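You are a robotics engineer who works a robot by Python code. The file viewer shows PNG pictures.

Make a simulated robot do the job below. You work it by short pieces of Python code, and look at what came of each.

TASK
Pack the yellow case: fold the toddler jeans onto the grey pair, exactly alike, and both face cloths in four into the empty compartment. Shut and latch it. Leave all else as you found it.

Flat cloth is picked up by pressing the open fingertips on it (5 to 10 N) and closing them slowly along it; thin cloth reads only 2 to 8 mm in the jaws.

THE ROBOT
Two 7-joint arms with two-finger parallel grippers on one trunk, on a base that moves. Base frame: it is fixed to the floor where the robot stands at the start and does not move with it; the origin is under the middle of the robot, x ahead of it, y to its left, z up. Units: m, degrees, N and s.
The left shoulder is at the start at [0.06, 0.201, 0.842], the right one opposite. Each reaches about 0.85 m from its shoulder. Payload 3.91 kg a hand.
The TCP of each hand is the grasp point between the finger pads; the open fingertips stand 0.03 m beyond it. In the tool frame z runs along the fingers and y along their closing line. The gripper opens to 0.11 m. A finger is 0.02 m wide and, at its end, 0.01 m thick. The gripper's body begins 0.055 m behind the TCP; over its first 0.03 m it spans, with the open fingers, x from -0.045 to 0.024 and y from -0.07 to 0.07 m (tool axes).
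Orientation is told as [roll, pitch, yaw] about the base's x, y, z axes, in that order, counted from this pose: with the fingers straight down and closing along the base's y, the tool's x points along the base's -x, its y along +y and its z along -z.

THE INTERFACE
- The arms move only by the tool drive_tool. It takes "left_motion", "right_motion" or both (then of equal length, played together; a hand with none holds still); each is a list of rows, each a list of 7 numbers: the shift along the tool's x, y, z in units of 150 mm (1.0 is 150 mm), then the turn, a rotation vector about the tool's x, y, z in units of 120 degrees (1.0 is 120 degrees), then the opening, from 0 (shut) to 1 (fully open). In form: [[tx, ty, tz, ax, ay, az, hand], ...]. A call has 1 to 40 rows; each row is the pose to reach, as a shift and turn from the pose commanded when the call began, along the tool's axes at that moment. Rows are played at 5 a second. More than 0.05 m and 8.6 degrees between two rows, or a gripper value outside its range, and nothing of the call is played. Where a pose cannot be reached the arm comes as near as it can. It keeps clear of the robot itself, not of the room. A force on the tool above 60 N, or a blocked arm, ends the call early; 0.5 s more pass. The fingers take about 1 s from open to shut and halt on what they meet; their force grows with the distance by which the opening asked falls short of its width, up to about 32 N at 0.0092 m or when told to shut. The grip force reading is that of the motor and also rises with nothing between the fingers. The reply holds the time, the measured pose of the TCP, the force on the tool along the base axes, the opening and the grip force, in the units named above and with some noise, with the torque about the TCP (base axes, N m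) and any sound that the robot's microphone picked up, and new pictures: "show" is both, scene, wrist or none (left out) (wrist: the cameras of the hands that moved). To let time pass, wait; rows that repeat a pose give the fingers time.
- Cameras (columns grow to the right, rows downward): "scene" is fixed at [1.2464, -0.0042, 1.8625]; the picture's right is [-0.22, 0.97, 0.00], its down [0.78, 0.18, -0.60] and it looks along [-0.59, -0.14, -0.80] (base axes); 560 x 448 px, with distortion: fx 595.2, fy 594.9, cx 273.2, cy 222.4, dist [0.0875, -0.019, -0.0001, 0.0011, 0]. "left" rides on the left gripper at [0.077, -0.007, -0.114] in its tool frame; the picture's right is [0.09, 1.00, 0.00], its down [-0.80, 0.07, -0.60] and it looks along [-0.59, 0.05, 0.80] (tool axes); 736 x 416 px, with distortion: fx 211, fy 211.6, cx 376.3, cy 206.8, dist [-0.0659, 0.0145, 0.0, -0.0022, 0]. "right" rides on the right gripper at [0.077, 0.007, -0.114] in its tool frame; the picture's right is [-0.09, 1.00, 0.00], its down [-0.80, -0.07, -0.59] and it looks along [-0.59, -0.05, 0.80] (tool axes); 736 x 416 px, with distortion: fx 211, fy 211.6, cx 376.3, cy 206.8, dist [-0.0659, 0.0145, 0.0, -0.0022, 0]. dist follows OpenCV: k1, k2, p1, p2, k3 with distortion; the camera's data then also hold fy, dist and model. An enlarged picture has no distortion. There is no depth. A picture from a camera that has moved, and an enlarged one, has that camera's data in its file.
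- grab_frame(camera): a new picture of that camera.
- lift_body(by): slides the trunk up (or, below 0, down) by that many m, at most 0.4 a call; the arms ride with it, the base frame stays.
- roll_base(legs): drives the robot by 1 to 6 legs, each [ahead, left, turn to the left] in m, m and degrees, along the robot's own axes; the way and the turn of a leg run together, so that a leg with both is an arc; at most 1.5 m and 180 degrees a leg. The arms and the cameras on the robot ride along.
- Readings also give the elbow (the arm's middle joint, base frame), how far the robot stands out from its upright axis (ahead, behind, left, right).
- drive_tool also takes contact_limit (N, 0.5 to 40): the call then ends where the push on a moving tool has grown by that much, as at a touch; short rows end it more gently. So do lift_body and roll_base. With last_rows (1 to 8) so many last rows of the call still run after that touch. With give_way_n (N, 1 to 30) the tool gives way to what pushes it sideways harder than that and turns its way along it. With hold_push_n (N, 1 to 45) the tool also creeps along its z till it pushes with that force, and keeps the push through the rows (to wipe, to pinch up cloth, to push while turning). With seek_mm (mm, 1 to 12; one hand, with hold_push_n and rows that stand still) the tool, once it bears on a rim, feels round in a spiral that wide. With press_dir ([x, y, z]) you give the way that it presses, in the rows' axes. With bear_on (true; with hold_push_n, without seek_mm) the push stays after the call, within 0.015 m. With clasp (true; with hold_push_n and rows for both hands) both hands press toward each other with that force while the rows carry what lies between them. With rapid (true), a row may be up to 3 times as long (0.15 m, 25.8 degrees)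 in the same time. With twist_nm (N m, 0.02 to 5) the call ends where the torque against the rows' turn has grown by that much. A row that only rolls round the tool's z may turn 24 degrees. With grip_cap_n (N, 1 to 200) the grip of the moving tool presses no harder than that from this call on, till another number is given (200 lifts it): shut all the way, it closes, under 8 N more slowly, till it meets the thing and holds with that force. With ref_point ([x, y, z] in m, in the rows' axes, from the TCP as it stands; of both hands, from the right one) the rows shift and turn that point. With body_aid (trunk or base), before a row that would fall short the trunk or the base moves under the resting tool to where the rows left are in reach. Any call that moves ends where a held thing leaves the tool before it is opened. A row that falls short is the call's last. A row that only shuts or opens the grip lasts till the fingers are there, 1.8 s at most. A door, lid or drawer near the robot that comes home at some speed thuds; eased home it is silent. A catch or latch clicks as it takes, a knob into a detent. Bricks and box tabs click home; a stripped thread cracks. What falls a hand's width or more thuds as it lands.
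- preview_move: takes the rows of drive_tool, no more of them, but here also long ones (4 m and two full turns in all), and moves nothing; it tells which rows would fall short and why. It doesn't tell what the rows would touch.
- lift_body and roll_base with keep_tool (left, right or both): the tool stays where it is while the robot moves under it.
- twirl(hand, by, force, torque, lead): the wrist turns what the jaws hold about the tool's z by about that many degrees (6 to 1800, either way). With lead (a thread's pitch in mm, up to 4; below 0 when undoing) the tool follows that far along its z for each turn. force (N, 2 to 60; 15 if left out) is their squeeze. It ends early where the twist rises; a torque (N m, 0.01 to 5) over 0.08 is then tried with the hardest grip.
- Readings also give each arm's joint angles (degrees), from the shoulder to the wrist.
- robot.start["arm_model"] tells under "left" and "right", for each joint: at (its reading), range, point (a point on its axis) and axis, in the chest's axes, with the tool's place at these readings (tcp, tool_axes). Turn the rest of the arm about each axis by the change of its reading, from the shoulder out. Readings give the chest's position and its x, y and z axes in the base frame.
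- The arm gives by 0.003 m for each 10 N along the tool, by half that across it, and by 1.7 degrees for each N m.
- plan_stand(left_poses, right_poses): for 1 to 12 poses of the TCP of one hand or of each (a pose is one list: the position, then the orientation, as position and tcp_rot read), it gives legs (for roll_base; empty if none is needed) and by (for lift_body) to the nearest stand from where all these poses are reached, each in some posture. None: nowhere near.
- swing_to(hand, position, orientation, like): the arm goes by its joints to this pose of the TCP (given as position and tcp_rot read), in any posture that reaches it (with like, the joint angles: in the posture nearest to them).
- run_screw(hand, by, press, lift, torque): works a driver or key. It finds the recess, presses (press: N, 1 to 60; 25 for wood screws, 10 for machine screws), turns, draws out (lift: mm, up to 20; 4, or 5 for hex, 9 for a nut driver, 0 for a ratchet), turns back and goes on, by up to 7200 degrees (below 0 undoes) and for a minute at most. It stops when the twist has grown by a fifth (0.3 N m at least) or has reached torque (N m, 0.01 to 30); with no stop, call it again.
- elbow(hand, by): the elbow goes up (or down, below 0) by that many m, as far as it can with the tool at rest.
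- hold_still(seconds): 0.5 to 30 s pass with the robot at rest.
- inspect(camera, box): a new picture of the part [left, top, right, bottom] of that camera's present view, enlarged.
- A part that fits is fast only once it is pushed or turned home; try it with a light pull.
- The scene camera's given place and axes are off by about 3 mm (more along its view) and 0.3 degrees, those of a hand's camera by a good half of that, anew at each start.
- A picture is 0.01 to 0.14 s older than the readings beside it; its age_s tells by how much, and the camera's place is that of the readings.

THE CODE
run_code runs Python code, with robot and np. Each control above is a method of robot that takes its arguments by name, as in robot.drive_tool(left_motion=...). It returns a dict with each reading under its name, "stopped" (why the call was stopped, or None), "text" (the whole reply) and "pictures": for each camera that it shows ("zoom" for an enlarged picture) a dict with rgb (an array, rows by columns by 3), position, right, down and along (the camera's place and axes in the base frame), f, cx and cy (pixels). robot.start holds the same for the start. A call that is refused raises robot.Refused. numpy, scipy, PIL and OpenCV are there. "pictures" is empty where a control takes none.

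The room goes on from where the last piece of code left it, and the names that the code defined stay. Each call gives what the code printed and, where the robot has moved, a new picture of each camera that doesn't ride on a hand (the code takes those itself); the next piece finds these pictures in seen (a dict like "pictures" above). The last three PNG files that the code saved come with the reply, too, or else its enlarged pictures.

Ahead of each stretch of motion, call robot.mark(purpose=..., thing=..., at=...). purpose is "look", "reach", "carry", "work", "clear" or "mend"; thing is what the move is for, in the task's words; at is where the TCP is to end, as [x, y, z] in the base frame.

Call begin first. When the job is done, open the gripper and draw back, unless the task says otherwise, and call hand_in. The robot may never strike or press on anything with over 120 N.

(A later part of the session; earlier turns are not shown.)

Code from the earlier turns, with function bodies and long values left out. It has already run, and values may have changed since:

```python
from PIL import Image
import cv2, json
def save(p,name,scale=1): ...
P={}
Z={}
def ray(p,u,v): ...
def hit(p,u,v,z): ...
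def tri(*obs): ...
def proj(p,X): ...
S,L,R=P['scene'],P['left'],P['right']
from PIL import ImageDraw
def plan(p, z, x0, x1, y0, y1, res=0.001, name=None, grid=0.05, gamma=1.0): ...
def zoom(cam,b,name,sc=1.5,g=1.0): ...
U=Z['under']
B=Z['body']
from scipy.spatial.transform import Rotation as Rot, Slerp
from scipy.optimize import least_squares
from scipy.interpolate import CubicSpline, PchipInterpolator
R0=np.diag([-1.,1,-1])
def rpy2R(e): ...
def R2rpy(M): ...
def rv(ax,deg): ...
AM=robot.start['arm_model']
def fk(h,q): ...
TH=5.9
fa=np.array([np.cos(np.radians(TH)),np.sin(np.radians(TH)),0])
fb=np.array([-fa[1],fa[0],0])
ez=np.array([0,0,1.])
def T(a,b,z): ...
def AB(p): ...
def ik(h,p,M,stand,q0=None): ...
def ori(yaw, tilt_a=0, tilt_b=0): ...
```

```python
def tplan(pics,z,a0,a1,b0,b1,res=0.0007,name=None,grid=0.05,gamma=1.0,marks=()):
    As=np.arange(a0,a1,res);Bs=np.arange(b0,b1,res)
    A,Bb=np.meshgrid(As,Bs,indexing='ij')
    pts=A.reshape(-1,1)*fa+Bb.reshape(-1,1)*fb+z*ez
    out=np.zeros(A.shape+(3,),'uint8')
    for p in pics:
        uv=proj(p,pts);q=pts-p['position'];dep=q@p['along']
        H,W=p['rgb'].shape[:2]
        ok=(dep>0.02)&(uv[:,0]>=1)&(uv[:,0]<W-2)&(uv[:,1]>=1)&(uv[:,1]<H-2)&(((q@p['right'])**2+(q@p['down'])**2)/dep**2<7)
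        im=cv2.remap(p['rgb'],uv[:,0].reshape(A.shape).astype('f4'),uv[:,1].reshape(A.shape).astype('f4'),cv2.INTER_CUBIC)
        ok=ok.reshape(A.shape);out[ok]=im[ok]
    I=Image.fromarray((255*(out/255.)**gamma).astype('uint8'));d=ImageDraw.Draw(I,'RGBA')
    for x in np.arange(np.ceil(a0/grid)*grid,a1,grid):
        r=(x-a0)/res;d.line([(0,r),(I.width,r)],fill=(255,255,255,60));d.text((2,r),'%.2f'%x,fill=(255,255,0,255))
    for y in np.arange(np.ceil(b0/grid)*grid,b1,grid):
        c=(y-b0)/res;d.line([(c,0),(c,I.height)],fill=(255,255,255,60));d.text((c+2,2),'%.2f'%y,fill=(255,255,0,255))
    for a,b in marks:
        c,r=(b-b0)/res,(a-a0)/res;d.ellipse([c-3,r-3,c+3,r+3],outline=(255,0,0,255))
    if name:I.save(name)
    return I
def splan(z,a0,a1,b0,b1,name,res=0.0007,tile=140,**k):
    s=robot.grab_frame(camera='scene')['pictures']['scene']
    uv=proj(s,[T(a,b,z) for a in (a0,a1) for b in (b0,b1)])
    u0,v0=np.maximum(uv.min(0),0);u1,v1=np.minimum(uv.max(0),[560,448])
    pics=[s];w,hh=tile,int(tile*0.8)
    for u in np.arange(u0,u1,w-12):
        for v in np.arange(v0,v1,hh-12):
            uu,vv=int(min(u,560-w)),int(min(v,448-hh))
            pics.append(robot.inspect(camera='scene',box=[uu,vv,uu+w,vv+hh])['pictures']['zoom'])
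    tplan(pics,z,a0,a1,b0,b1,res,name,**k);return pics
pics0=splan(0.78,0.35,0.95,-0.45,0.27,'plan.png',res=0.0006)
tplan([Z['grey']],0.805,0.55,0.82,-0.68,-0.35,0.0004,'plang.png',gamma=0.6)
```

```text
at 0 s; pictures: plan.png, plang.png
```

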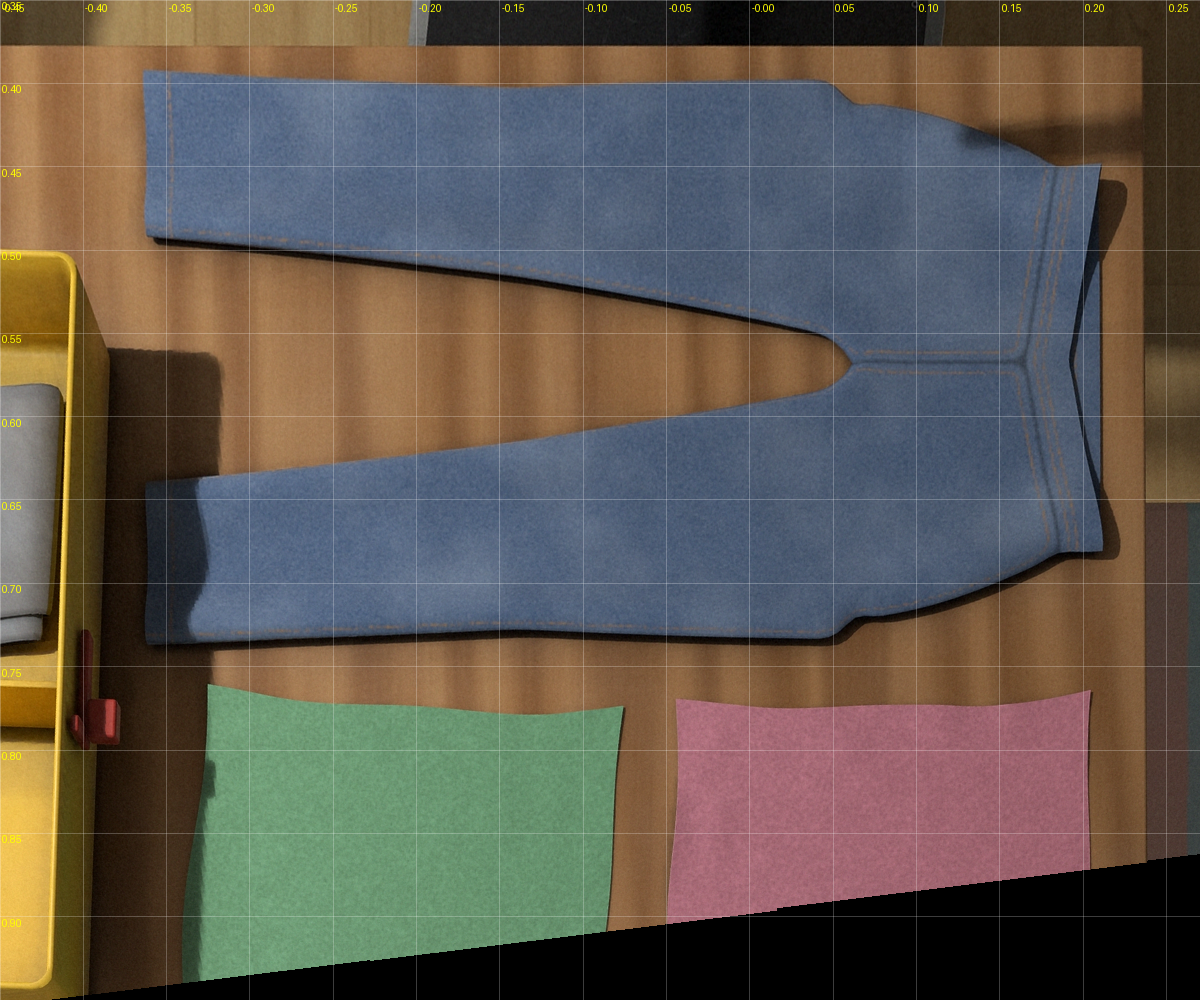

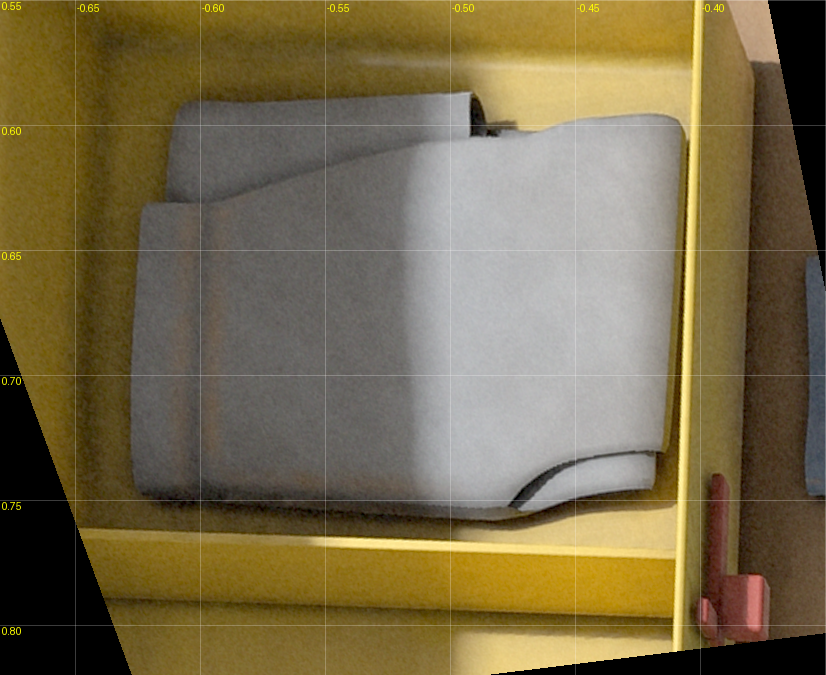

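```python
CMD={};LAST={}
def sync(r,hands=('left','right'),op=False):
    for h in hands:
        g=CMD[h][2] if (h in CMD and not op) else min(1,r[h+'_gripper_width']/0.11)
        CMD[h]=(np.array(r[h+'_position'],float),rpy2R(r[h+'_tcp_rot']),g)
sync(robot.start,op=True)
def rep(r):
    LAST.clear();LAST.update(r)
    print('t',r['time'],'stopped',r['stopped'])
    for h in ('left','right'):
        if h+'_position' in r:
            print(' ',h,'abz',AB(np.array(r[h+'_position'])),'rpy',r[h+'_tcp_rot'],'F',r[h+'_ft_force'],'w',r[h+'_gripper_width'],'gf',r[h+'_grasp_force'],'q',r.get(h+'_joint angles'))
    known=('time','left_','right_','trunk','robot x','stands','chest')
    ex=[l for l in r['text'].split('\n') if not l.startswith(known)]
    if ex: print('  ',ex)
def curve(h,wps,ts=None):
    # wps: (p,R,g), None keeps the former value
    W=[CMD[h]]
    for w in wps: W.append(tuple(W[-1][i] if w[i] is None else w[i] for i in range(3)))
    Pp=np.array([w[0] for w in W]);Rs=Rot.from_matrix([w[1] for w in W]);G=np.array([w[2] for w in W])
    if ts is None:
        d=np.maximum.reduce([np.linalg.norm(np.diff(Pp,axis=0),axis=1),(Rs[1:]*Rs[:-1].inv()).magnitude()*0.25,np.full(len(W)-1,1e-3)])
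        ts=np.r_[0,np.cumsum(d)]
    else: ts=np.r_[0,ts]
    ts=ts/ts[-1]
    pc=PchipInterpolator(ts,Pp);sl=Slerp(ts,Rs)
    return lambda s:(pc(s),sl(s).as_matrix(),float(np.interp(s,ts,G)))
def torows(h,poses):
    p0,M0,_=CMD[h]
    return [[*map(float,M0.T@(p-p0)/0.15),*map(float,np.degrees(Rot.from_matrix(M0.T@M).as_rotvec())/120),float(np.clip(g,0,1))] for p,M,g in poses]
def ease(n,k=0.22):
    t=(np.arange(n)+0.5)/n;v=np.minimum(1,np.minimum(t,1-t)/k*0.85+0.15);s=np.cumsum(v);return np.minimum(s/s[-1],1)
def plan_move(left=None,right=None,v=0.18,w=38,ts=None,n=None,tail=0):
    C={h:curve(h,x,ts) for h,x in (('left',left),('right',right)) if x is not None}
    for N in ([n] if n else range(2,41)):
        ps={h:[c(s) for s in ease(N)] for h,c in C.items()};ok=True
        for h,L_ in ps.items():
            A=[CMD[h]]+L_
            for x,y in zip(A[:-1],A[1:]):
                if np.linalg.norm(x[0]-y[0])>v*0.2 or np.degrees(Rot.from_matrix(x[1].T@y[1]).magnitude())>w*0.2: ok=False
        if ok:break
    return {h:L_+[L_[-1]]*tail for h,L_ in ps.items()}
def play(ps,preview=False,**k):
    args={h+'_motion':torows(h,L_) for h,L_ in ps.items()}
    if preview:
        r=robot.preview_move(**args);print('preview',len(list(ps.values())[0]),'rows:',r['text']);return r
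    r=robot.drive_tool(**args,**k)
    for h,L_ in ps.items():
        CMD[h]=L_[-1]
        if r['stopped'] or any(x in k for x in ('hold_push_n','give_way_n')) or np.linalg.norm(np.array(r[h+'_position'])-L_[-1][0])>0.006:
            sync(r,[h])
    rep(r);return r
def move(left=None,right=None,v=0.18,w=38,ts=None,n=None,tail=0,preview=False,**k):
    return play(plan_move(left,right,v,w,ts,n,tail),preview,**k)
def wp(a,b,z,M=None,g=None): return (T(a,b,z),M,None if g is None else g/0.11)
def wrist(h,name=None,sc=2,g=1.0):
    p=robot.grab_frame(camera=h)['pictures'][h];P[h]=p
    Image.fromarray((255*(p['rgb']/255.)**g).astype('uint8')).resize((736*sc,416*sc),Image.LANCZOS).save(name or h+'.png');return p
def roll_to(a,b,hd=TH,**k):
    x,y,h0=LAST.get('robot x, y, heading',robot.start['robot x, y, heading'])
    d=T(a,b,0)-np.array([x,y,0]);dl=rv(ez,(h0+hd)/2).T@d
    r=robot.roll_base(legs=[[float(dl[0]),float(dl[1]),float(hd-h0)]],**k);sync(r);rep(r);print(r['robot x, y, heading'],AB(np.array([*r['robot x, y, heading'][:2],0])),r['chest position']);return r
robot.mark(purpose='reach',thing='toddler jeans',at=T(0.716,-0.285,0.85).tolist())
r=roll_to(0.075,-0.09)
wl=[wp(0.695,0.115,0.85,ori(-90),0.05)];wr=[wp(0.66,-0.31,0.99,ori(60),0.07),wp(0.716,-0.285,0.85,ori(90),0.05)]
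move(wl,wr,preview=True)
```

```text
t 1.5 stopped None
  left abz [ 0.5174 -0.0321  0.9895] rpy [0.1, 0.1, 5.9] F [0.1, -0.3, 0.2] w 0.1102 gf 0.1 q [-34.4, 25.7, -0.8, 68.2, -16.4, 97.3, 33.2]
  right abz [ 0.4391 -0.4533  1.0648] rpy [0.2, 0.1, 5.8] F [0.1, 0.1, 0.0] w 0.1102 gf 0.0 q [-68.3, 14.4, -92.2, 64.8, -4.1, 107.8, -24.4]
[0.0811, -0.0836, 6.0] [ 0.0721 -0.0915  0.    ] [0.0861, -0.0818, 0.8415]
preview 17 rows: every row is in reach
at 2 s; pictures: scene
```

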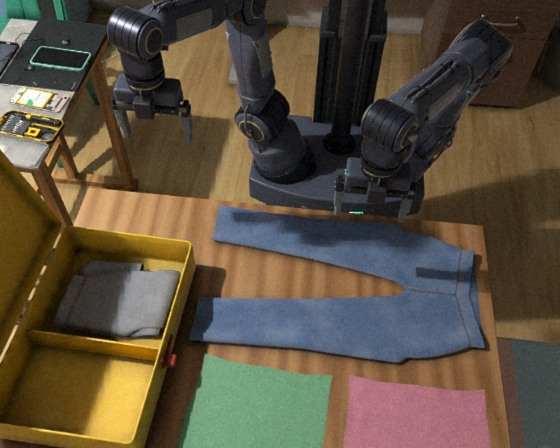

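```python
R1=wrist('right',g=0.7);L1=wrist('left')
wl2=wl+[wp(0.695,0.115,0.805),wp(0.64,0.115,0.90),wp(0.566,0.115,0.93,ori(-90,12)),wp(0.45,0.115,0.82,ori(-90,30))]
wr2=[wr[1],wp(0.716,-0.285,0.805),wp(0.66,-0.285,0.89),wp(0.566,-0.285,0.92,ori(90,12)),wp(0.43,-0.285,0.82,ori(90,30))]
move(wl2,wr2,preview=True,n=40)
```

```text
preview 40 rows: every row is in reach
at 2 s; pictures: scene, right.png, left.png
```

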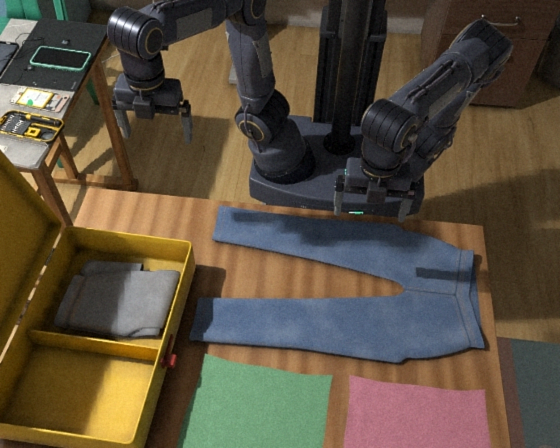

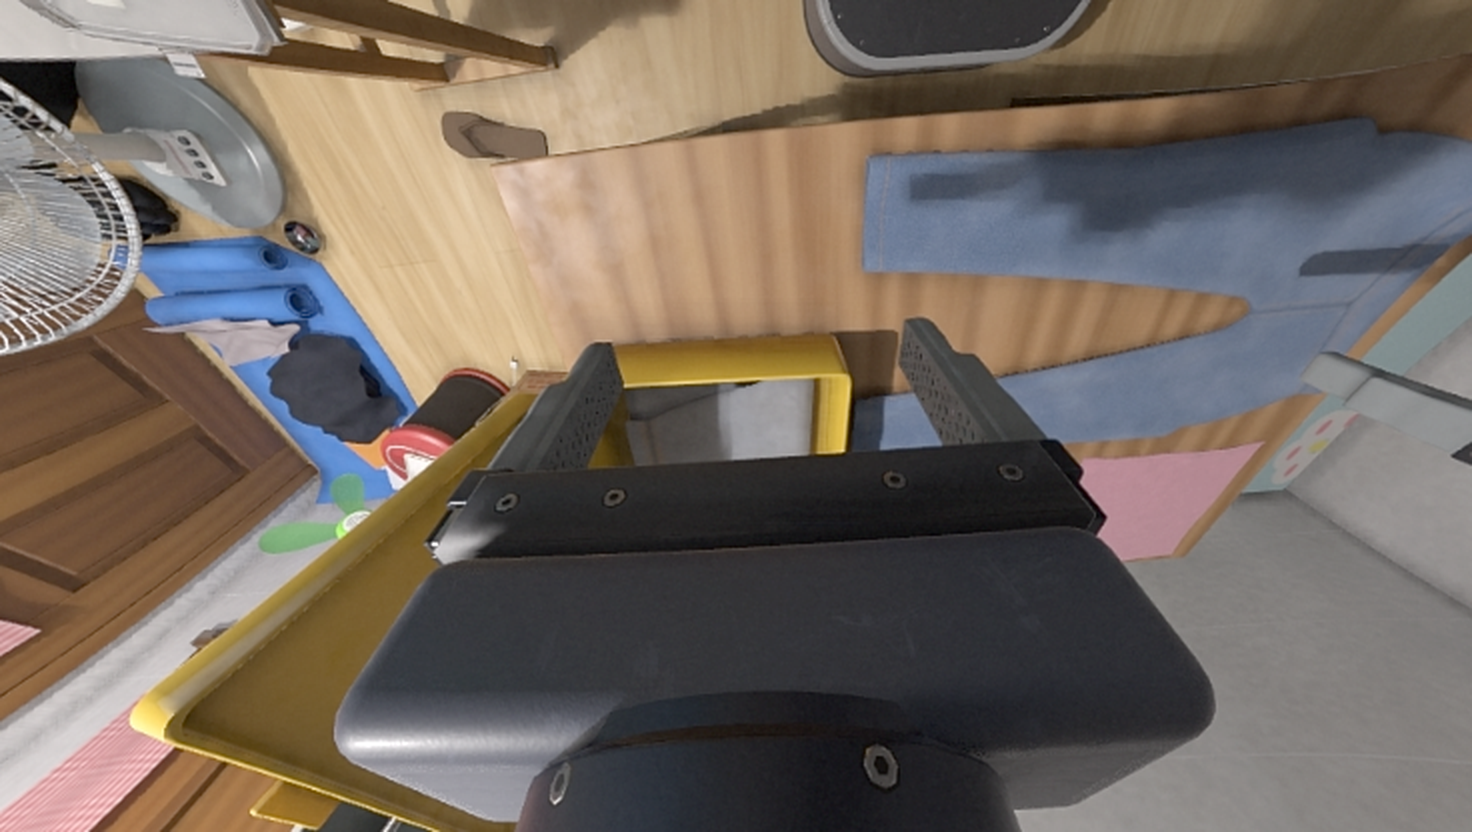

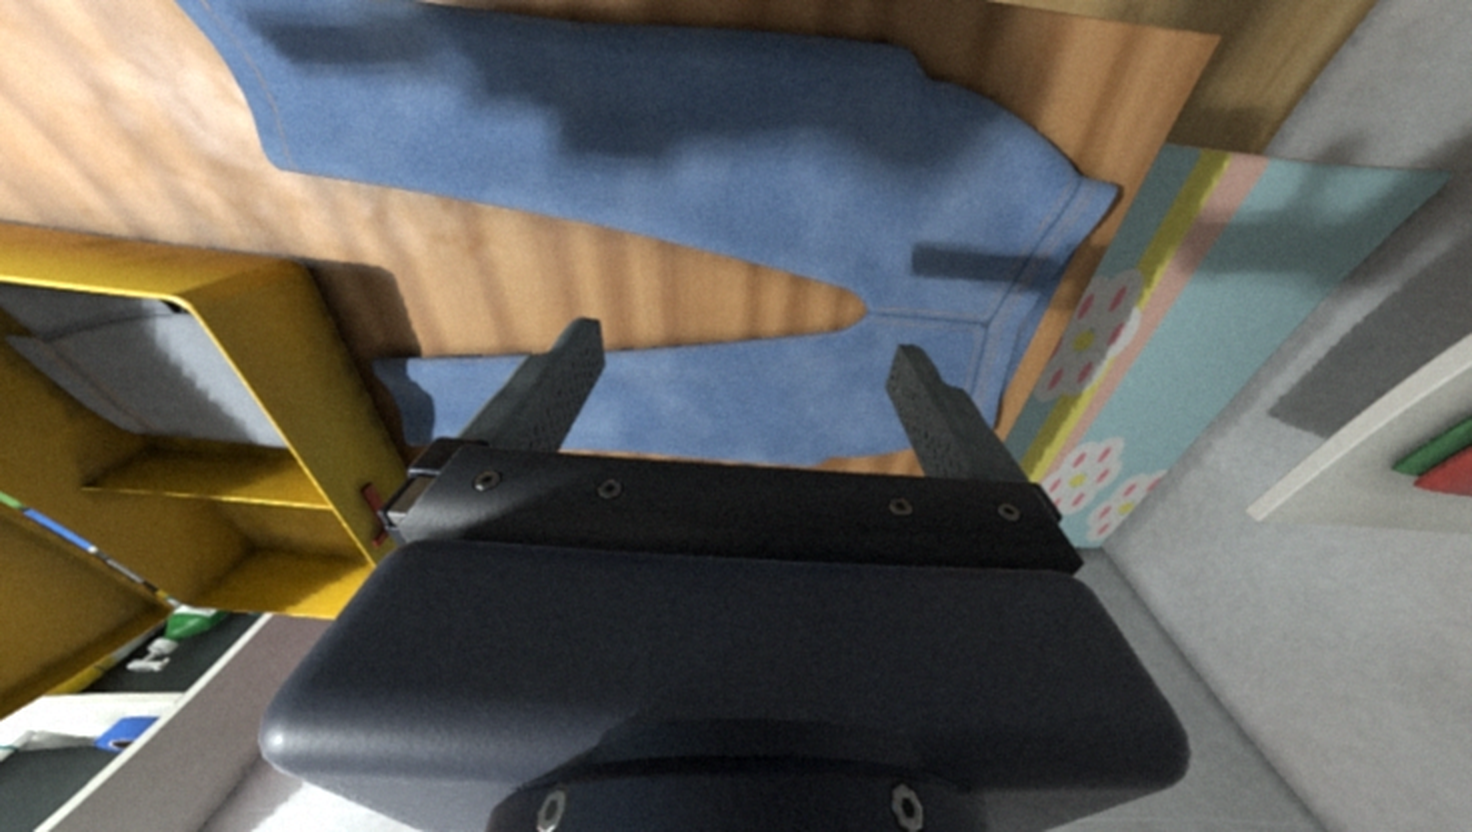

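```python
hh=lambda p,u,v:(p,u/2-.25,v/2-.25)
def pt(nm,*o):
    x,e=tri(*o);print(nm,AB(x),e);return x
pt('table NL',hh(S,966,451),hh(L,1096,121),hh(L1,1219,36))
pt('crotch',hh(S,808,579),hh(L,815,379),hh(L1,868,313),hh(R1,1252,308))
pt('hem near in',hh(S,425,478),hh(R1,864,270),hh(L1,275,167))
pt('case corner',hh(S,381,485),hh(R1,848,377),hh(L1,184,300))
pt('grey waist corner',(Z['grey'],181/1.5,184/1.5),hh(L1,8,337))
pt('grey waist',(Z['grey'],181/1.5,184/1.5),hh(L,137,459))
pt('lid corner near',hh(R1,135,715),hh(R,325,785))
Rg=zoom('right',[290,160,450,250],'rg',2,0.6)
r=move(wl,wr,v=0.22)
R2=wrist('right',g=0.7);L2=wrist('left')
```

```text
table NL [0.3713 0.2397 0.7771] [0.0037, 0.002, 0.0018]
crotch [0.5651 0.0643 0.7826] [0.0057, 0.0011, 0.0019, 0.0038]
hem near in [ 0.4927 -0.357   0.789 ] [0.004, 0.0037, 0.0013]
case corner [ 0.5599 -0.3835  0.8635] [0.0042, 0.0038, 0.0018]
grey waist corner [ 0.6328 -0.6221  0.804 ] [0.001, 0.001]
grey waist [ 0.6333 -0.6217  0.8041] [0.0014, 0.0014]
lid corner near [ 0.5558 -0.7479  1.1112] [0.0014, 0.0014]
t 5.9 stopped None
  left abz [0.6943 0.1156 0.8503] rpy [0.1, 0.1, -84.1] F [-0.4, 0.0, 0.0] w 0.051 gf 0.1 q [-3.1, 47.6, 10.1, 47.3, -27.3, 89.2, -78.6]
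  right abz [ 0.7149 -0.284   0.8505] rpy [0.0, 0.2, 96.0] F [0.2, -0.1, -0.1] w 0.05 gf 0.1 q [-22.1, 58.2, -48.0, 37.6, 19.1, 91.9, -96.1]
   ["left joints allow a turn about the tool's z of: [100.0, -270.0]", "right joints allow a turn about the tool's z of: [280.0, -80.0]"]
at 6 s; pictures: scene, rg.png, right.png, left.png
```

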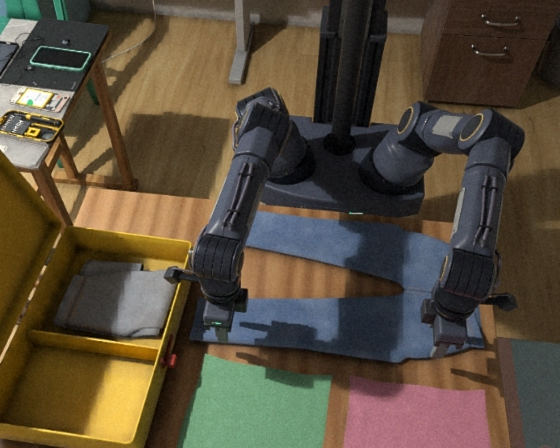

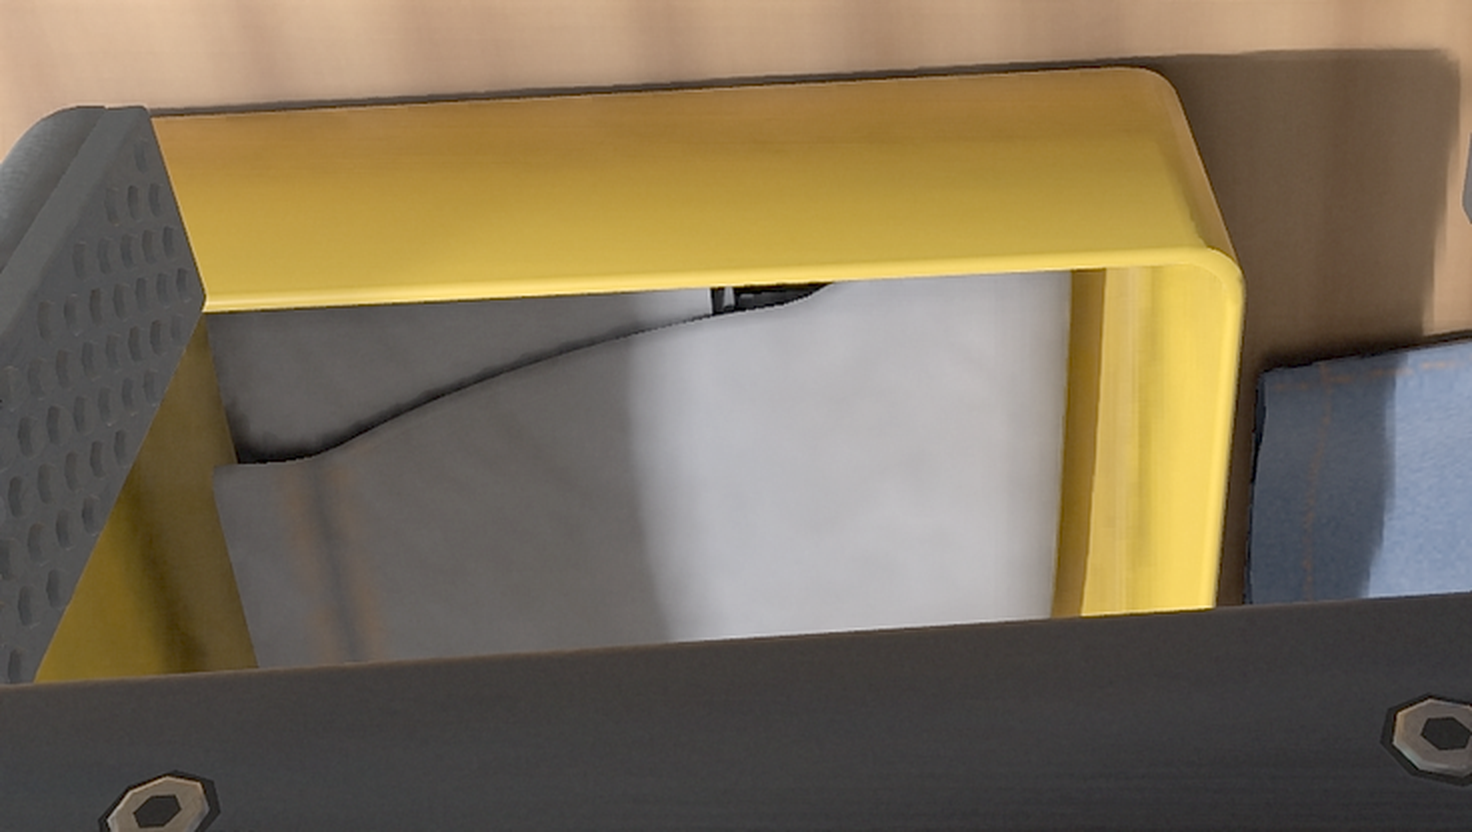

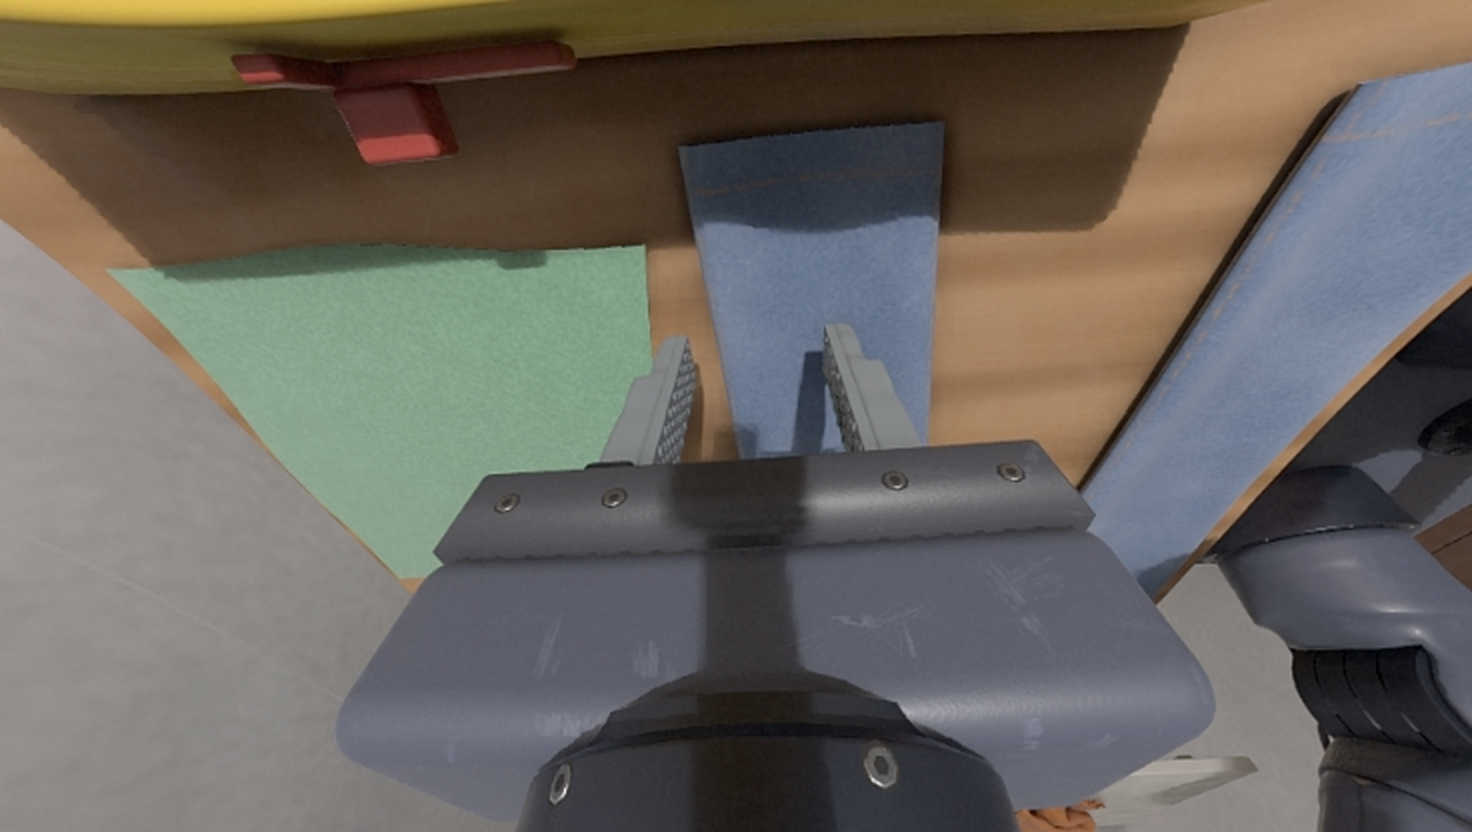

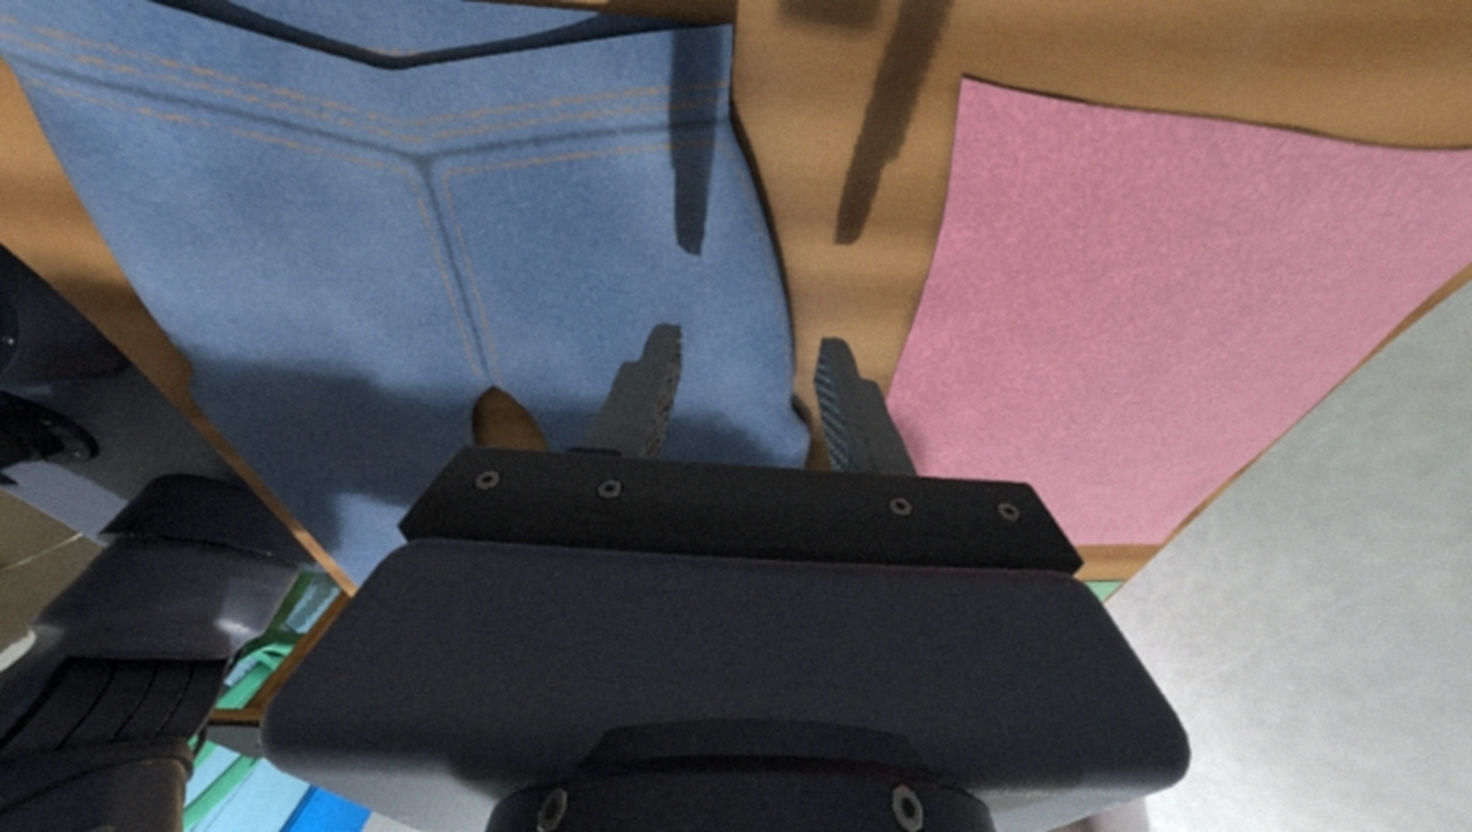

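```python
tplan([R2],0.781,0.55,1.08,-0.45,-0.15,0.0006,'pr.png',marks=[(0.741,-0.285),(0.691,-0.285)],gamma=0.7)
tplan([L2],0.781,0.5,1.08,-0.1,0.27,0.0006,'pl.png',marks=[(0.72,0.115),(0.67,0.115)])
LZ=zoom('right',[90,0,310,110],'latch2',2,0.6)
pt('hemFo',hh(R2,680,147),hh(S,381,681))
pt('hemFi',hh(R2,944,123),hh(S,397,596))
pt('green c',hh(R2,645,244),hh(S,412,707))
pt('pink c',hh(L2,963,75),hh(S,970,779))
pt('waist c',hh(L2,733,24),hh(S,968,695))
```

```text
hemFo [ 0.7371 -0.3554  0.7841] [0.0037, 0.0037]
hemFi [ 0.6517 -0.3555  0.8075] [0.0041, 0.0041]
green c [ 0.7588 -0.321   0.7813] [0.0032, 0.0032]
pink c [0.7615 0.209  0.7736] [0.0029, 0.0029]
waist c [0.6774 0.2145 0.776 ] [0.0029, 0.0029]
at 6 s; pictures: pr.png, pl.png, latch2.png
```

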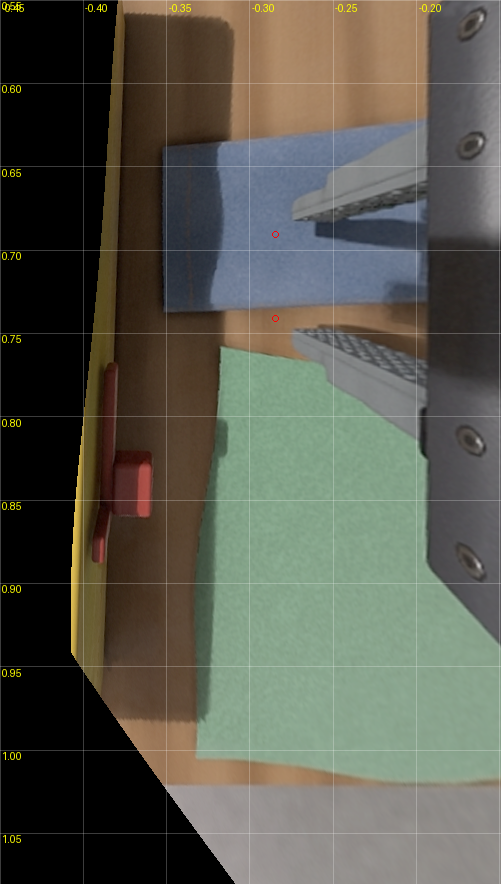

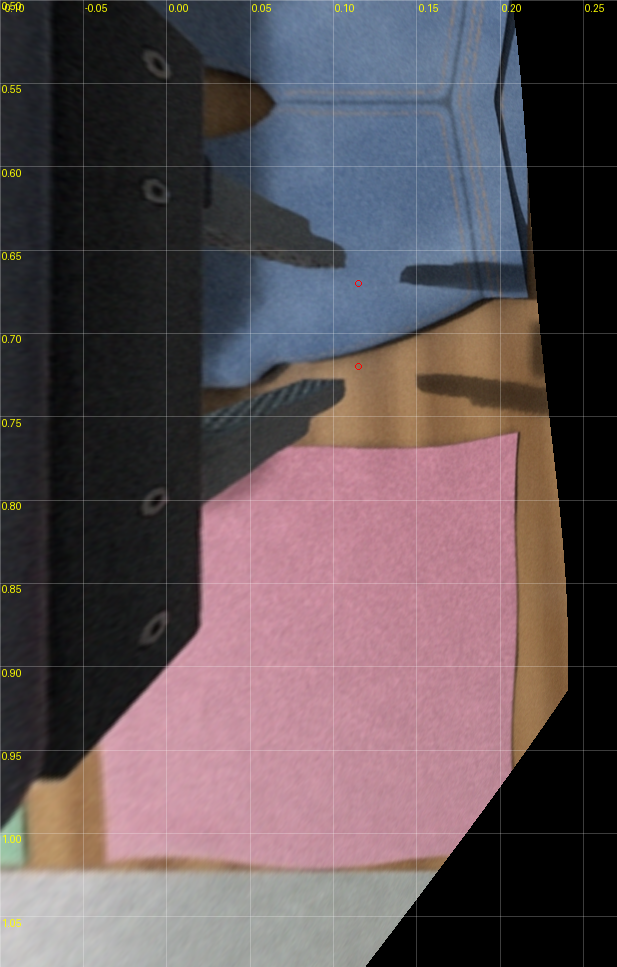

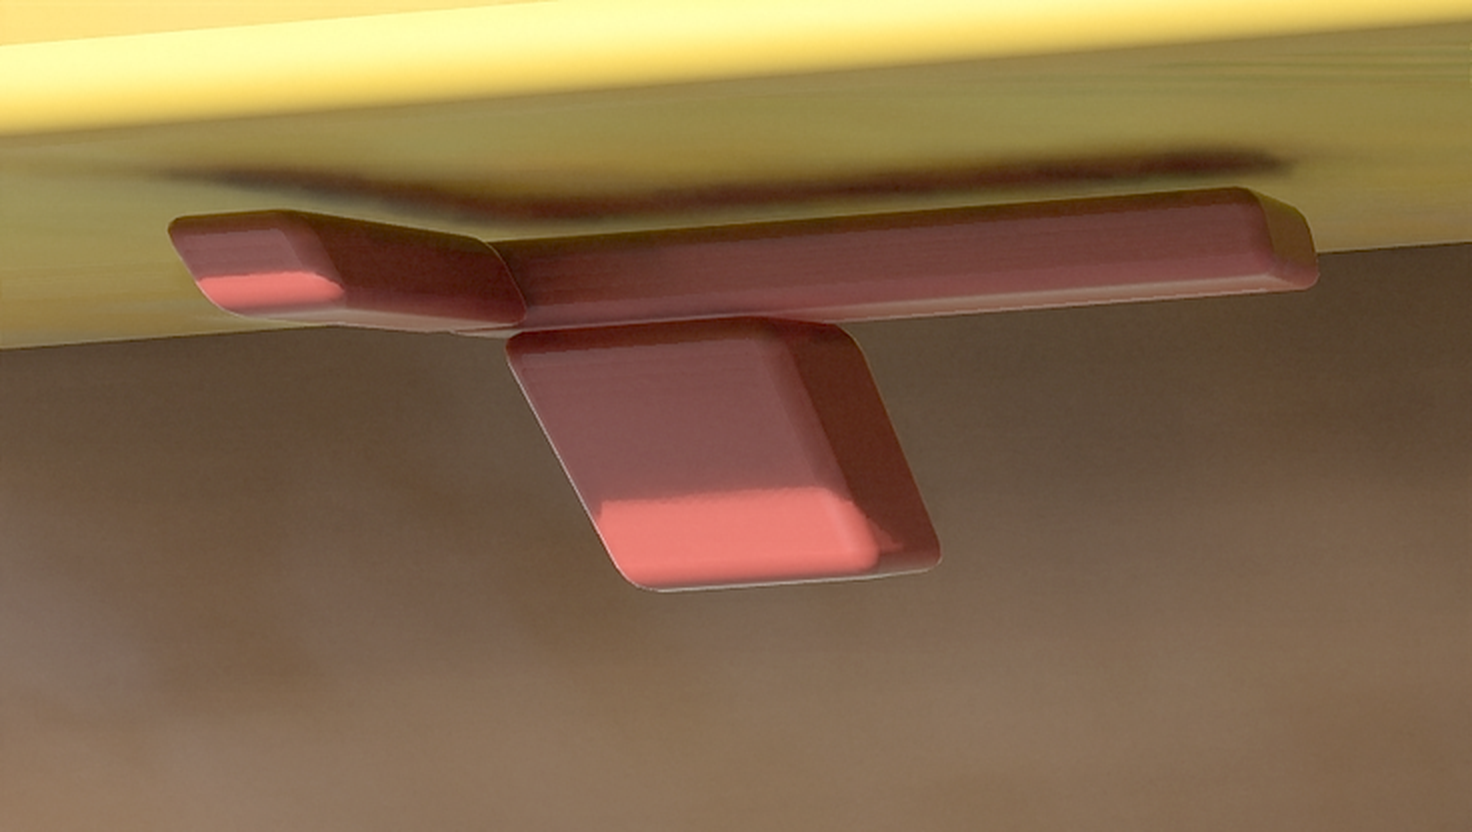

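```python
def still(hands,n,g=None):
    out={}
    for h in hands:
        p,M,g0=CMD[h]
        gs=[g0]*n if g is None else list(np.linspace(g0,g/0.11,n+1)[1:])
        out[h]=[(p,M,x) for x in gs]
    return out
move([wp(0.694,0.115,0.822)],[wp(0.716,-0.285,0.822)],v=0.08)
r=play(still(['left','right'],8),hold_push_n=7)
print(r['text'])
R3=wrist('right',g=0.7);L3=wrist('left')
```

```text
t 6.8 stopped None
  left abz [0.6926 0.115  0.8221] rpy [0.1, 0.1, -84.2] F [-0.1, -0.2, 0.4] w 0.051 gf 0.0 q [-2.0, 47.7, 9.8, 52.0, -27.3, 84.4, -77.6]
  right abz [ 0.715  -0.2838  0.8223] rpy [0.0, 0.1, 95.9] F [0.1, 0.0, -0.1] w 0.05 gf 0.1 q [-22.5, 58.7, -47.3, 42.2, 18.9, 87.2, -96.7]
   ["left joints allow a turn about the tool's z of: [100.0, -270.0]", "right joints allow a turn about the tool's z of: [280.0, -80.0]"]
t 8.5 stopped None
  left abz [0.6929 0.1153 0.8128] rpy [0.0, 0.0, -84.1] F [0.8, -0.3, 8.3] w 0.0507 gf 0.1 q [-1.6, 48.3, 9.8, 52.6, -27.3, 83.4, -77.5]
  right abz [ 0.7149 -0.2842  0.8125] rpy [0.1, 0.2, 96.0] F [0.9, -0.3, 8.0] w 0.05 gf 0.0 q [-22.3, 59.2, -47.0, 43.3, 18.8, 85.7, -96.9]
   ["left joints allow a turn about the tool's z of: [100.0, -270.0]", "right joints allow a turn about the tool's z of: [280.0, -80.0]"]
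time: 8.5
left_position: [0.6774, 0.1859, 0.8128]
left_tcp_rot: [0.0, 0.0, -84.1]
left_ft_force: [0.8, -0.3, 8.3]
left_mean force: [0.23, -0.32, 3.78]
left_wrist_torque: [0.0, 0.2, 0.02]
left_gripper_width: 0.0507
left_grasp_force: 0.1
left_joint angles: [-1.6, 48.3, 9.8, 52.6, -27.3, 83.4, -77.5]
left_elbow: [0.368, 0.221, 1.055]
right_position: [0.7403, -0.2092, 0.8125]
right_tcp_rot: [0.1, 0.2, 96.0]
right_ft_force: [0.9, -0.3, 8.0]
right_mean force: [0.55, -0.15, 3.6]
right_wrist_torque: [-0.05, 0.19, 0.02]
right_gripper_width: 0.05
right_grasp_force: 0.0
right_joint angles: [-22.3, 59.2, -47.0, 43.3, 18.8, 85.7, -96.9]
right_elbow: [0.427, -0.204, 1.042]
left joints allow a turn about the tool's z of: [100.0, -270.0]
right joints allow a turn about the tool's z of: [280.0, -80.0]
trunk travel left (down, up): [-0.286, 0.304]
robot x, y, heading: [0.081, -0.0836, 6.0]
stands out: [0.7, 0.29, 0.34, 0.3]
chest position: [0.0863, -0.081, 0.8412]
chest axes: [[0.9947, 0.1023, -0.002], [-0.1023, 0.9948, -0.0002], [0.002, 0.0004, 1.0]]
at 9 s; pictures: scene, right.png, left.png
```

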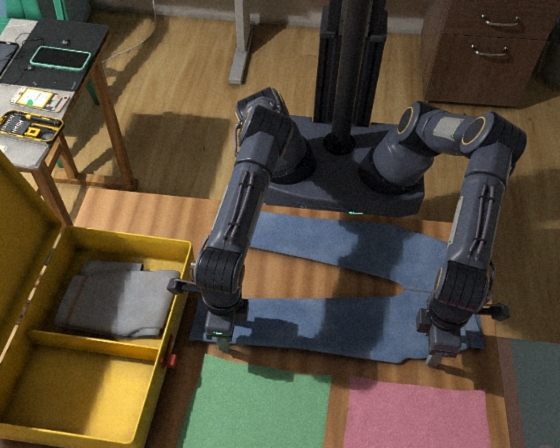

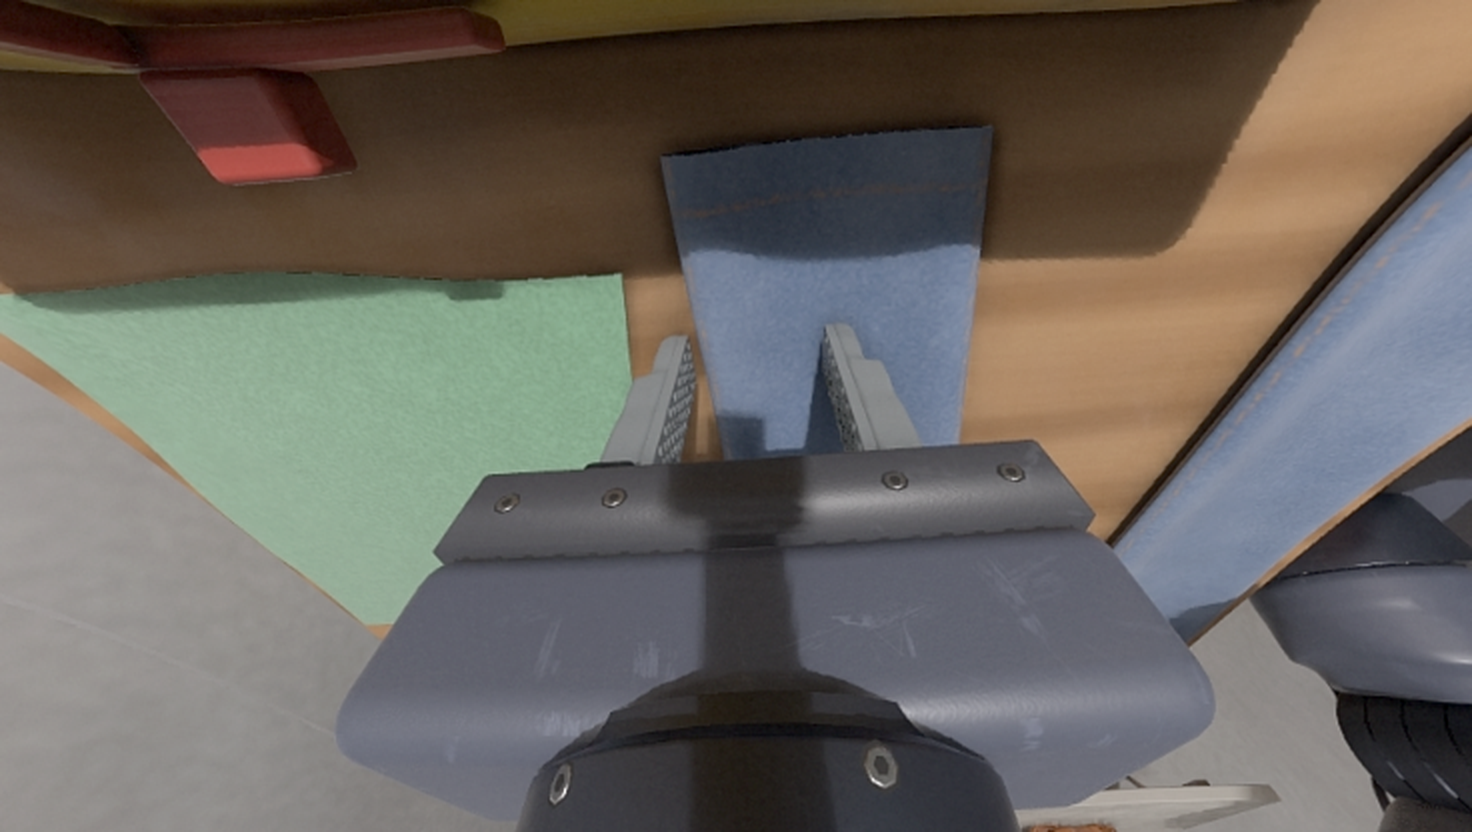

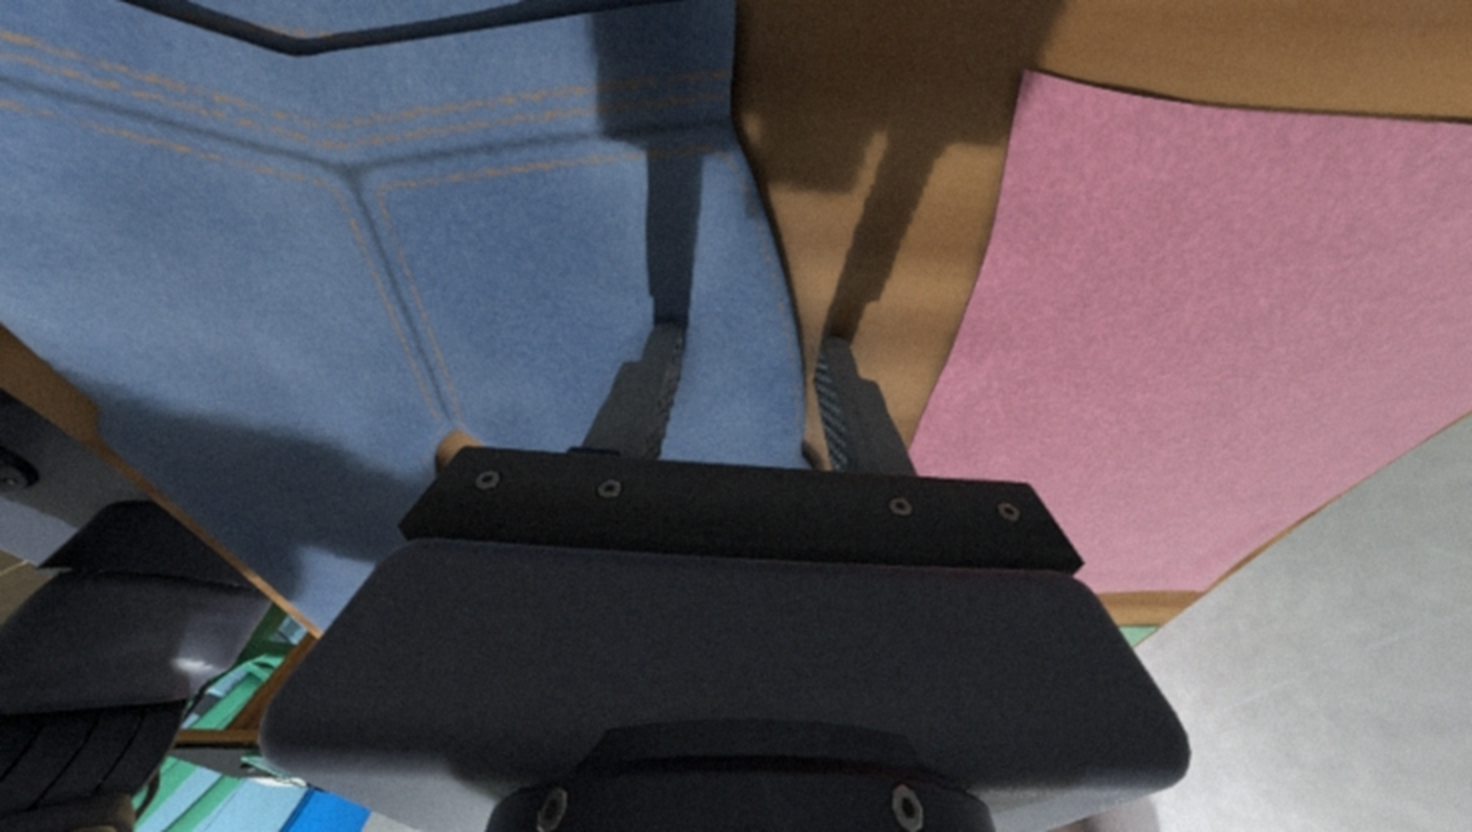

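```python
ps=still(['left','right'],10,g=0)
for h in ps: ps[h]+=[ps[h][-1]]*2
r=play(ps,hold_push_n=7)
R3=wrist('right',g=0.7);L3=wrist('left')
```

```text
t 17.9 stopped None
  left abz [0.6928 0.1149 0.8134] rpy [-0.2, -0.3, -83.9] F [-1.6, -0.8, 6.9] w 0.0078 gf 9.9 q [-1.6, 48.5, 9.8, 52.2, -27.1, 83.7, -77.5]
  right abz [ 0.7145 -0.2839  0.8127] rpy [0.1, 0.0, 96.0] F [-0.5, 1.6, 7.2] w 0.0075 gf 5.7 q [-22.2, 59.0, -46.6, 43.4, 18.6, 85.7, -96.8]
   ["left joints allow a turn about the tool's z of: [100.0, -270.0]", "right joints allow a turn about the tool's z of: [280.0, -80.0]"]
at 18 s; pictures: scene, right.png, left.png
```

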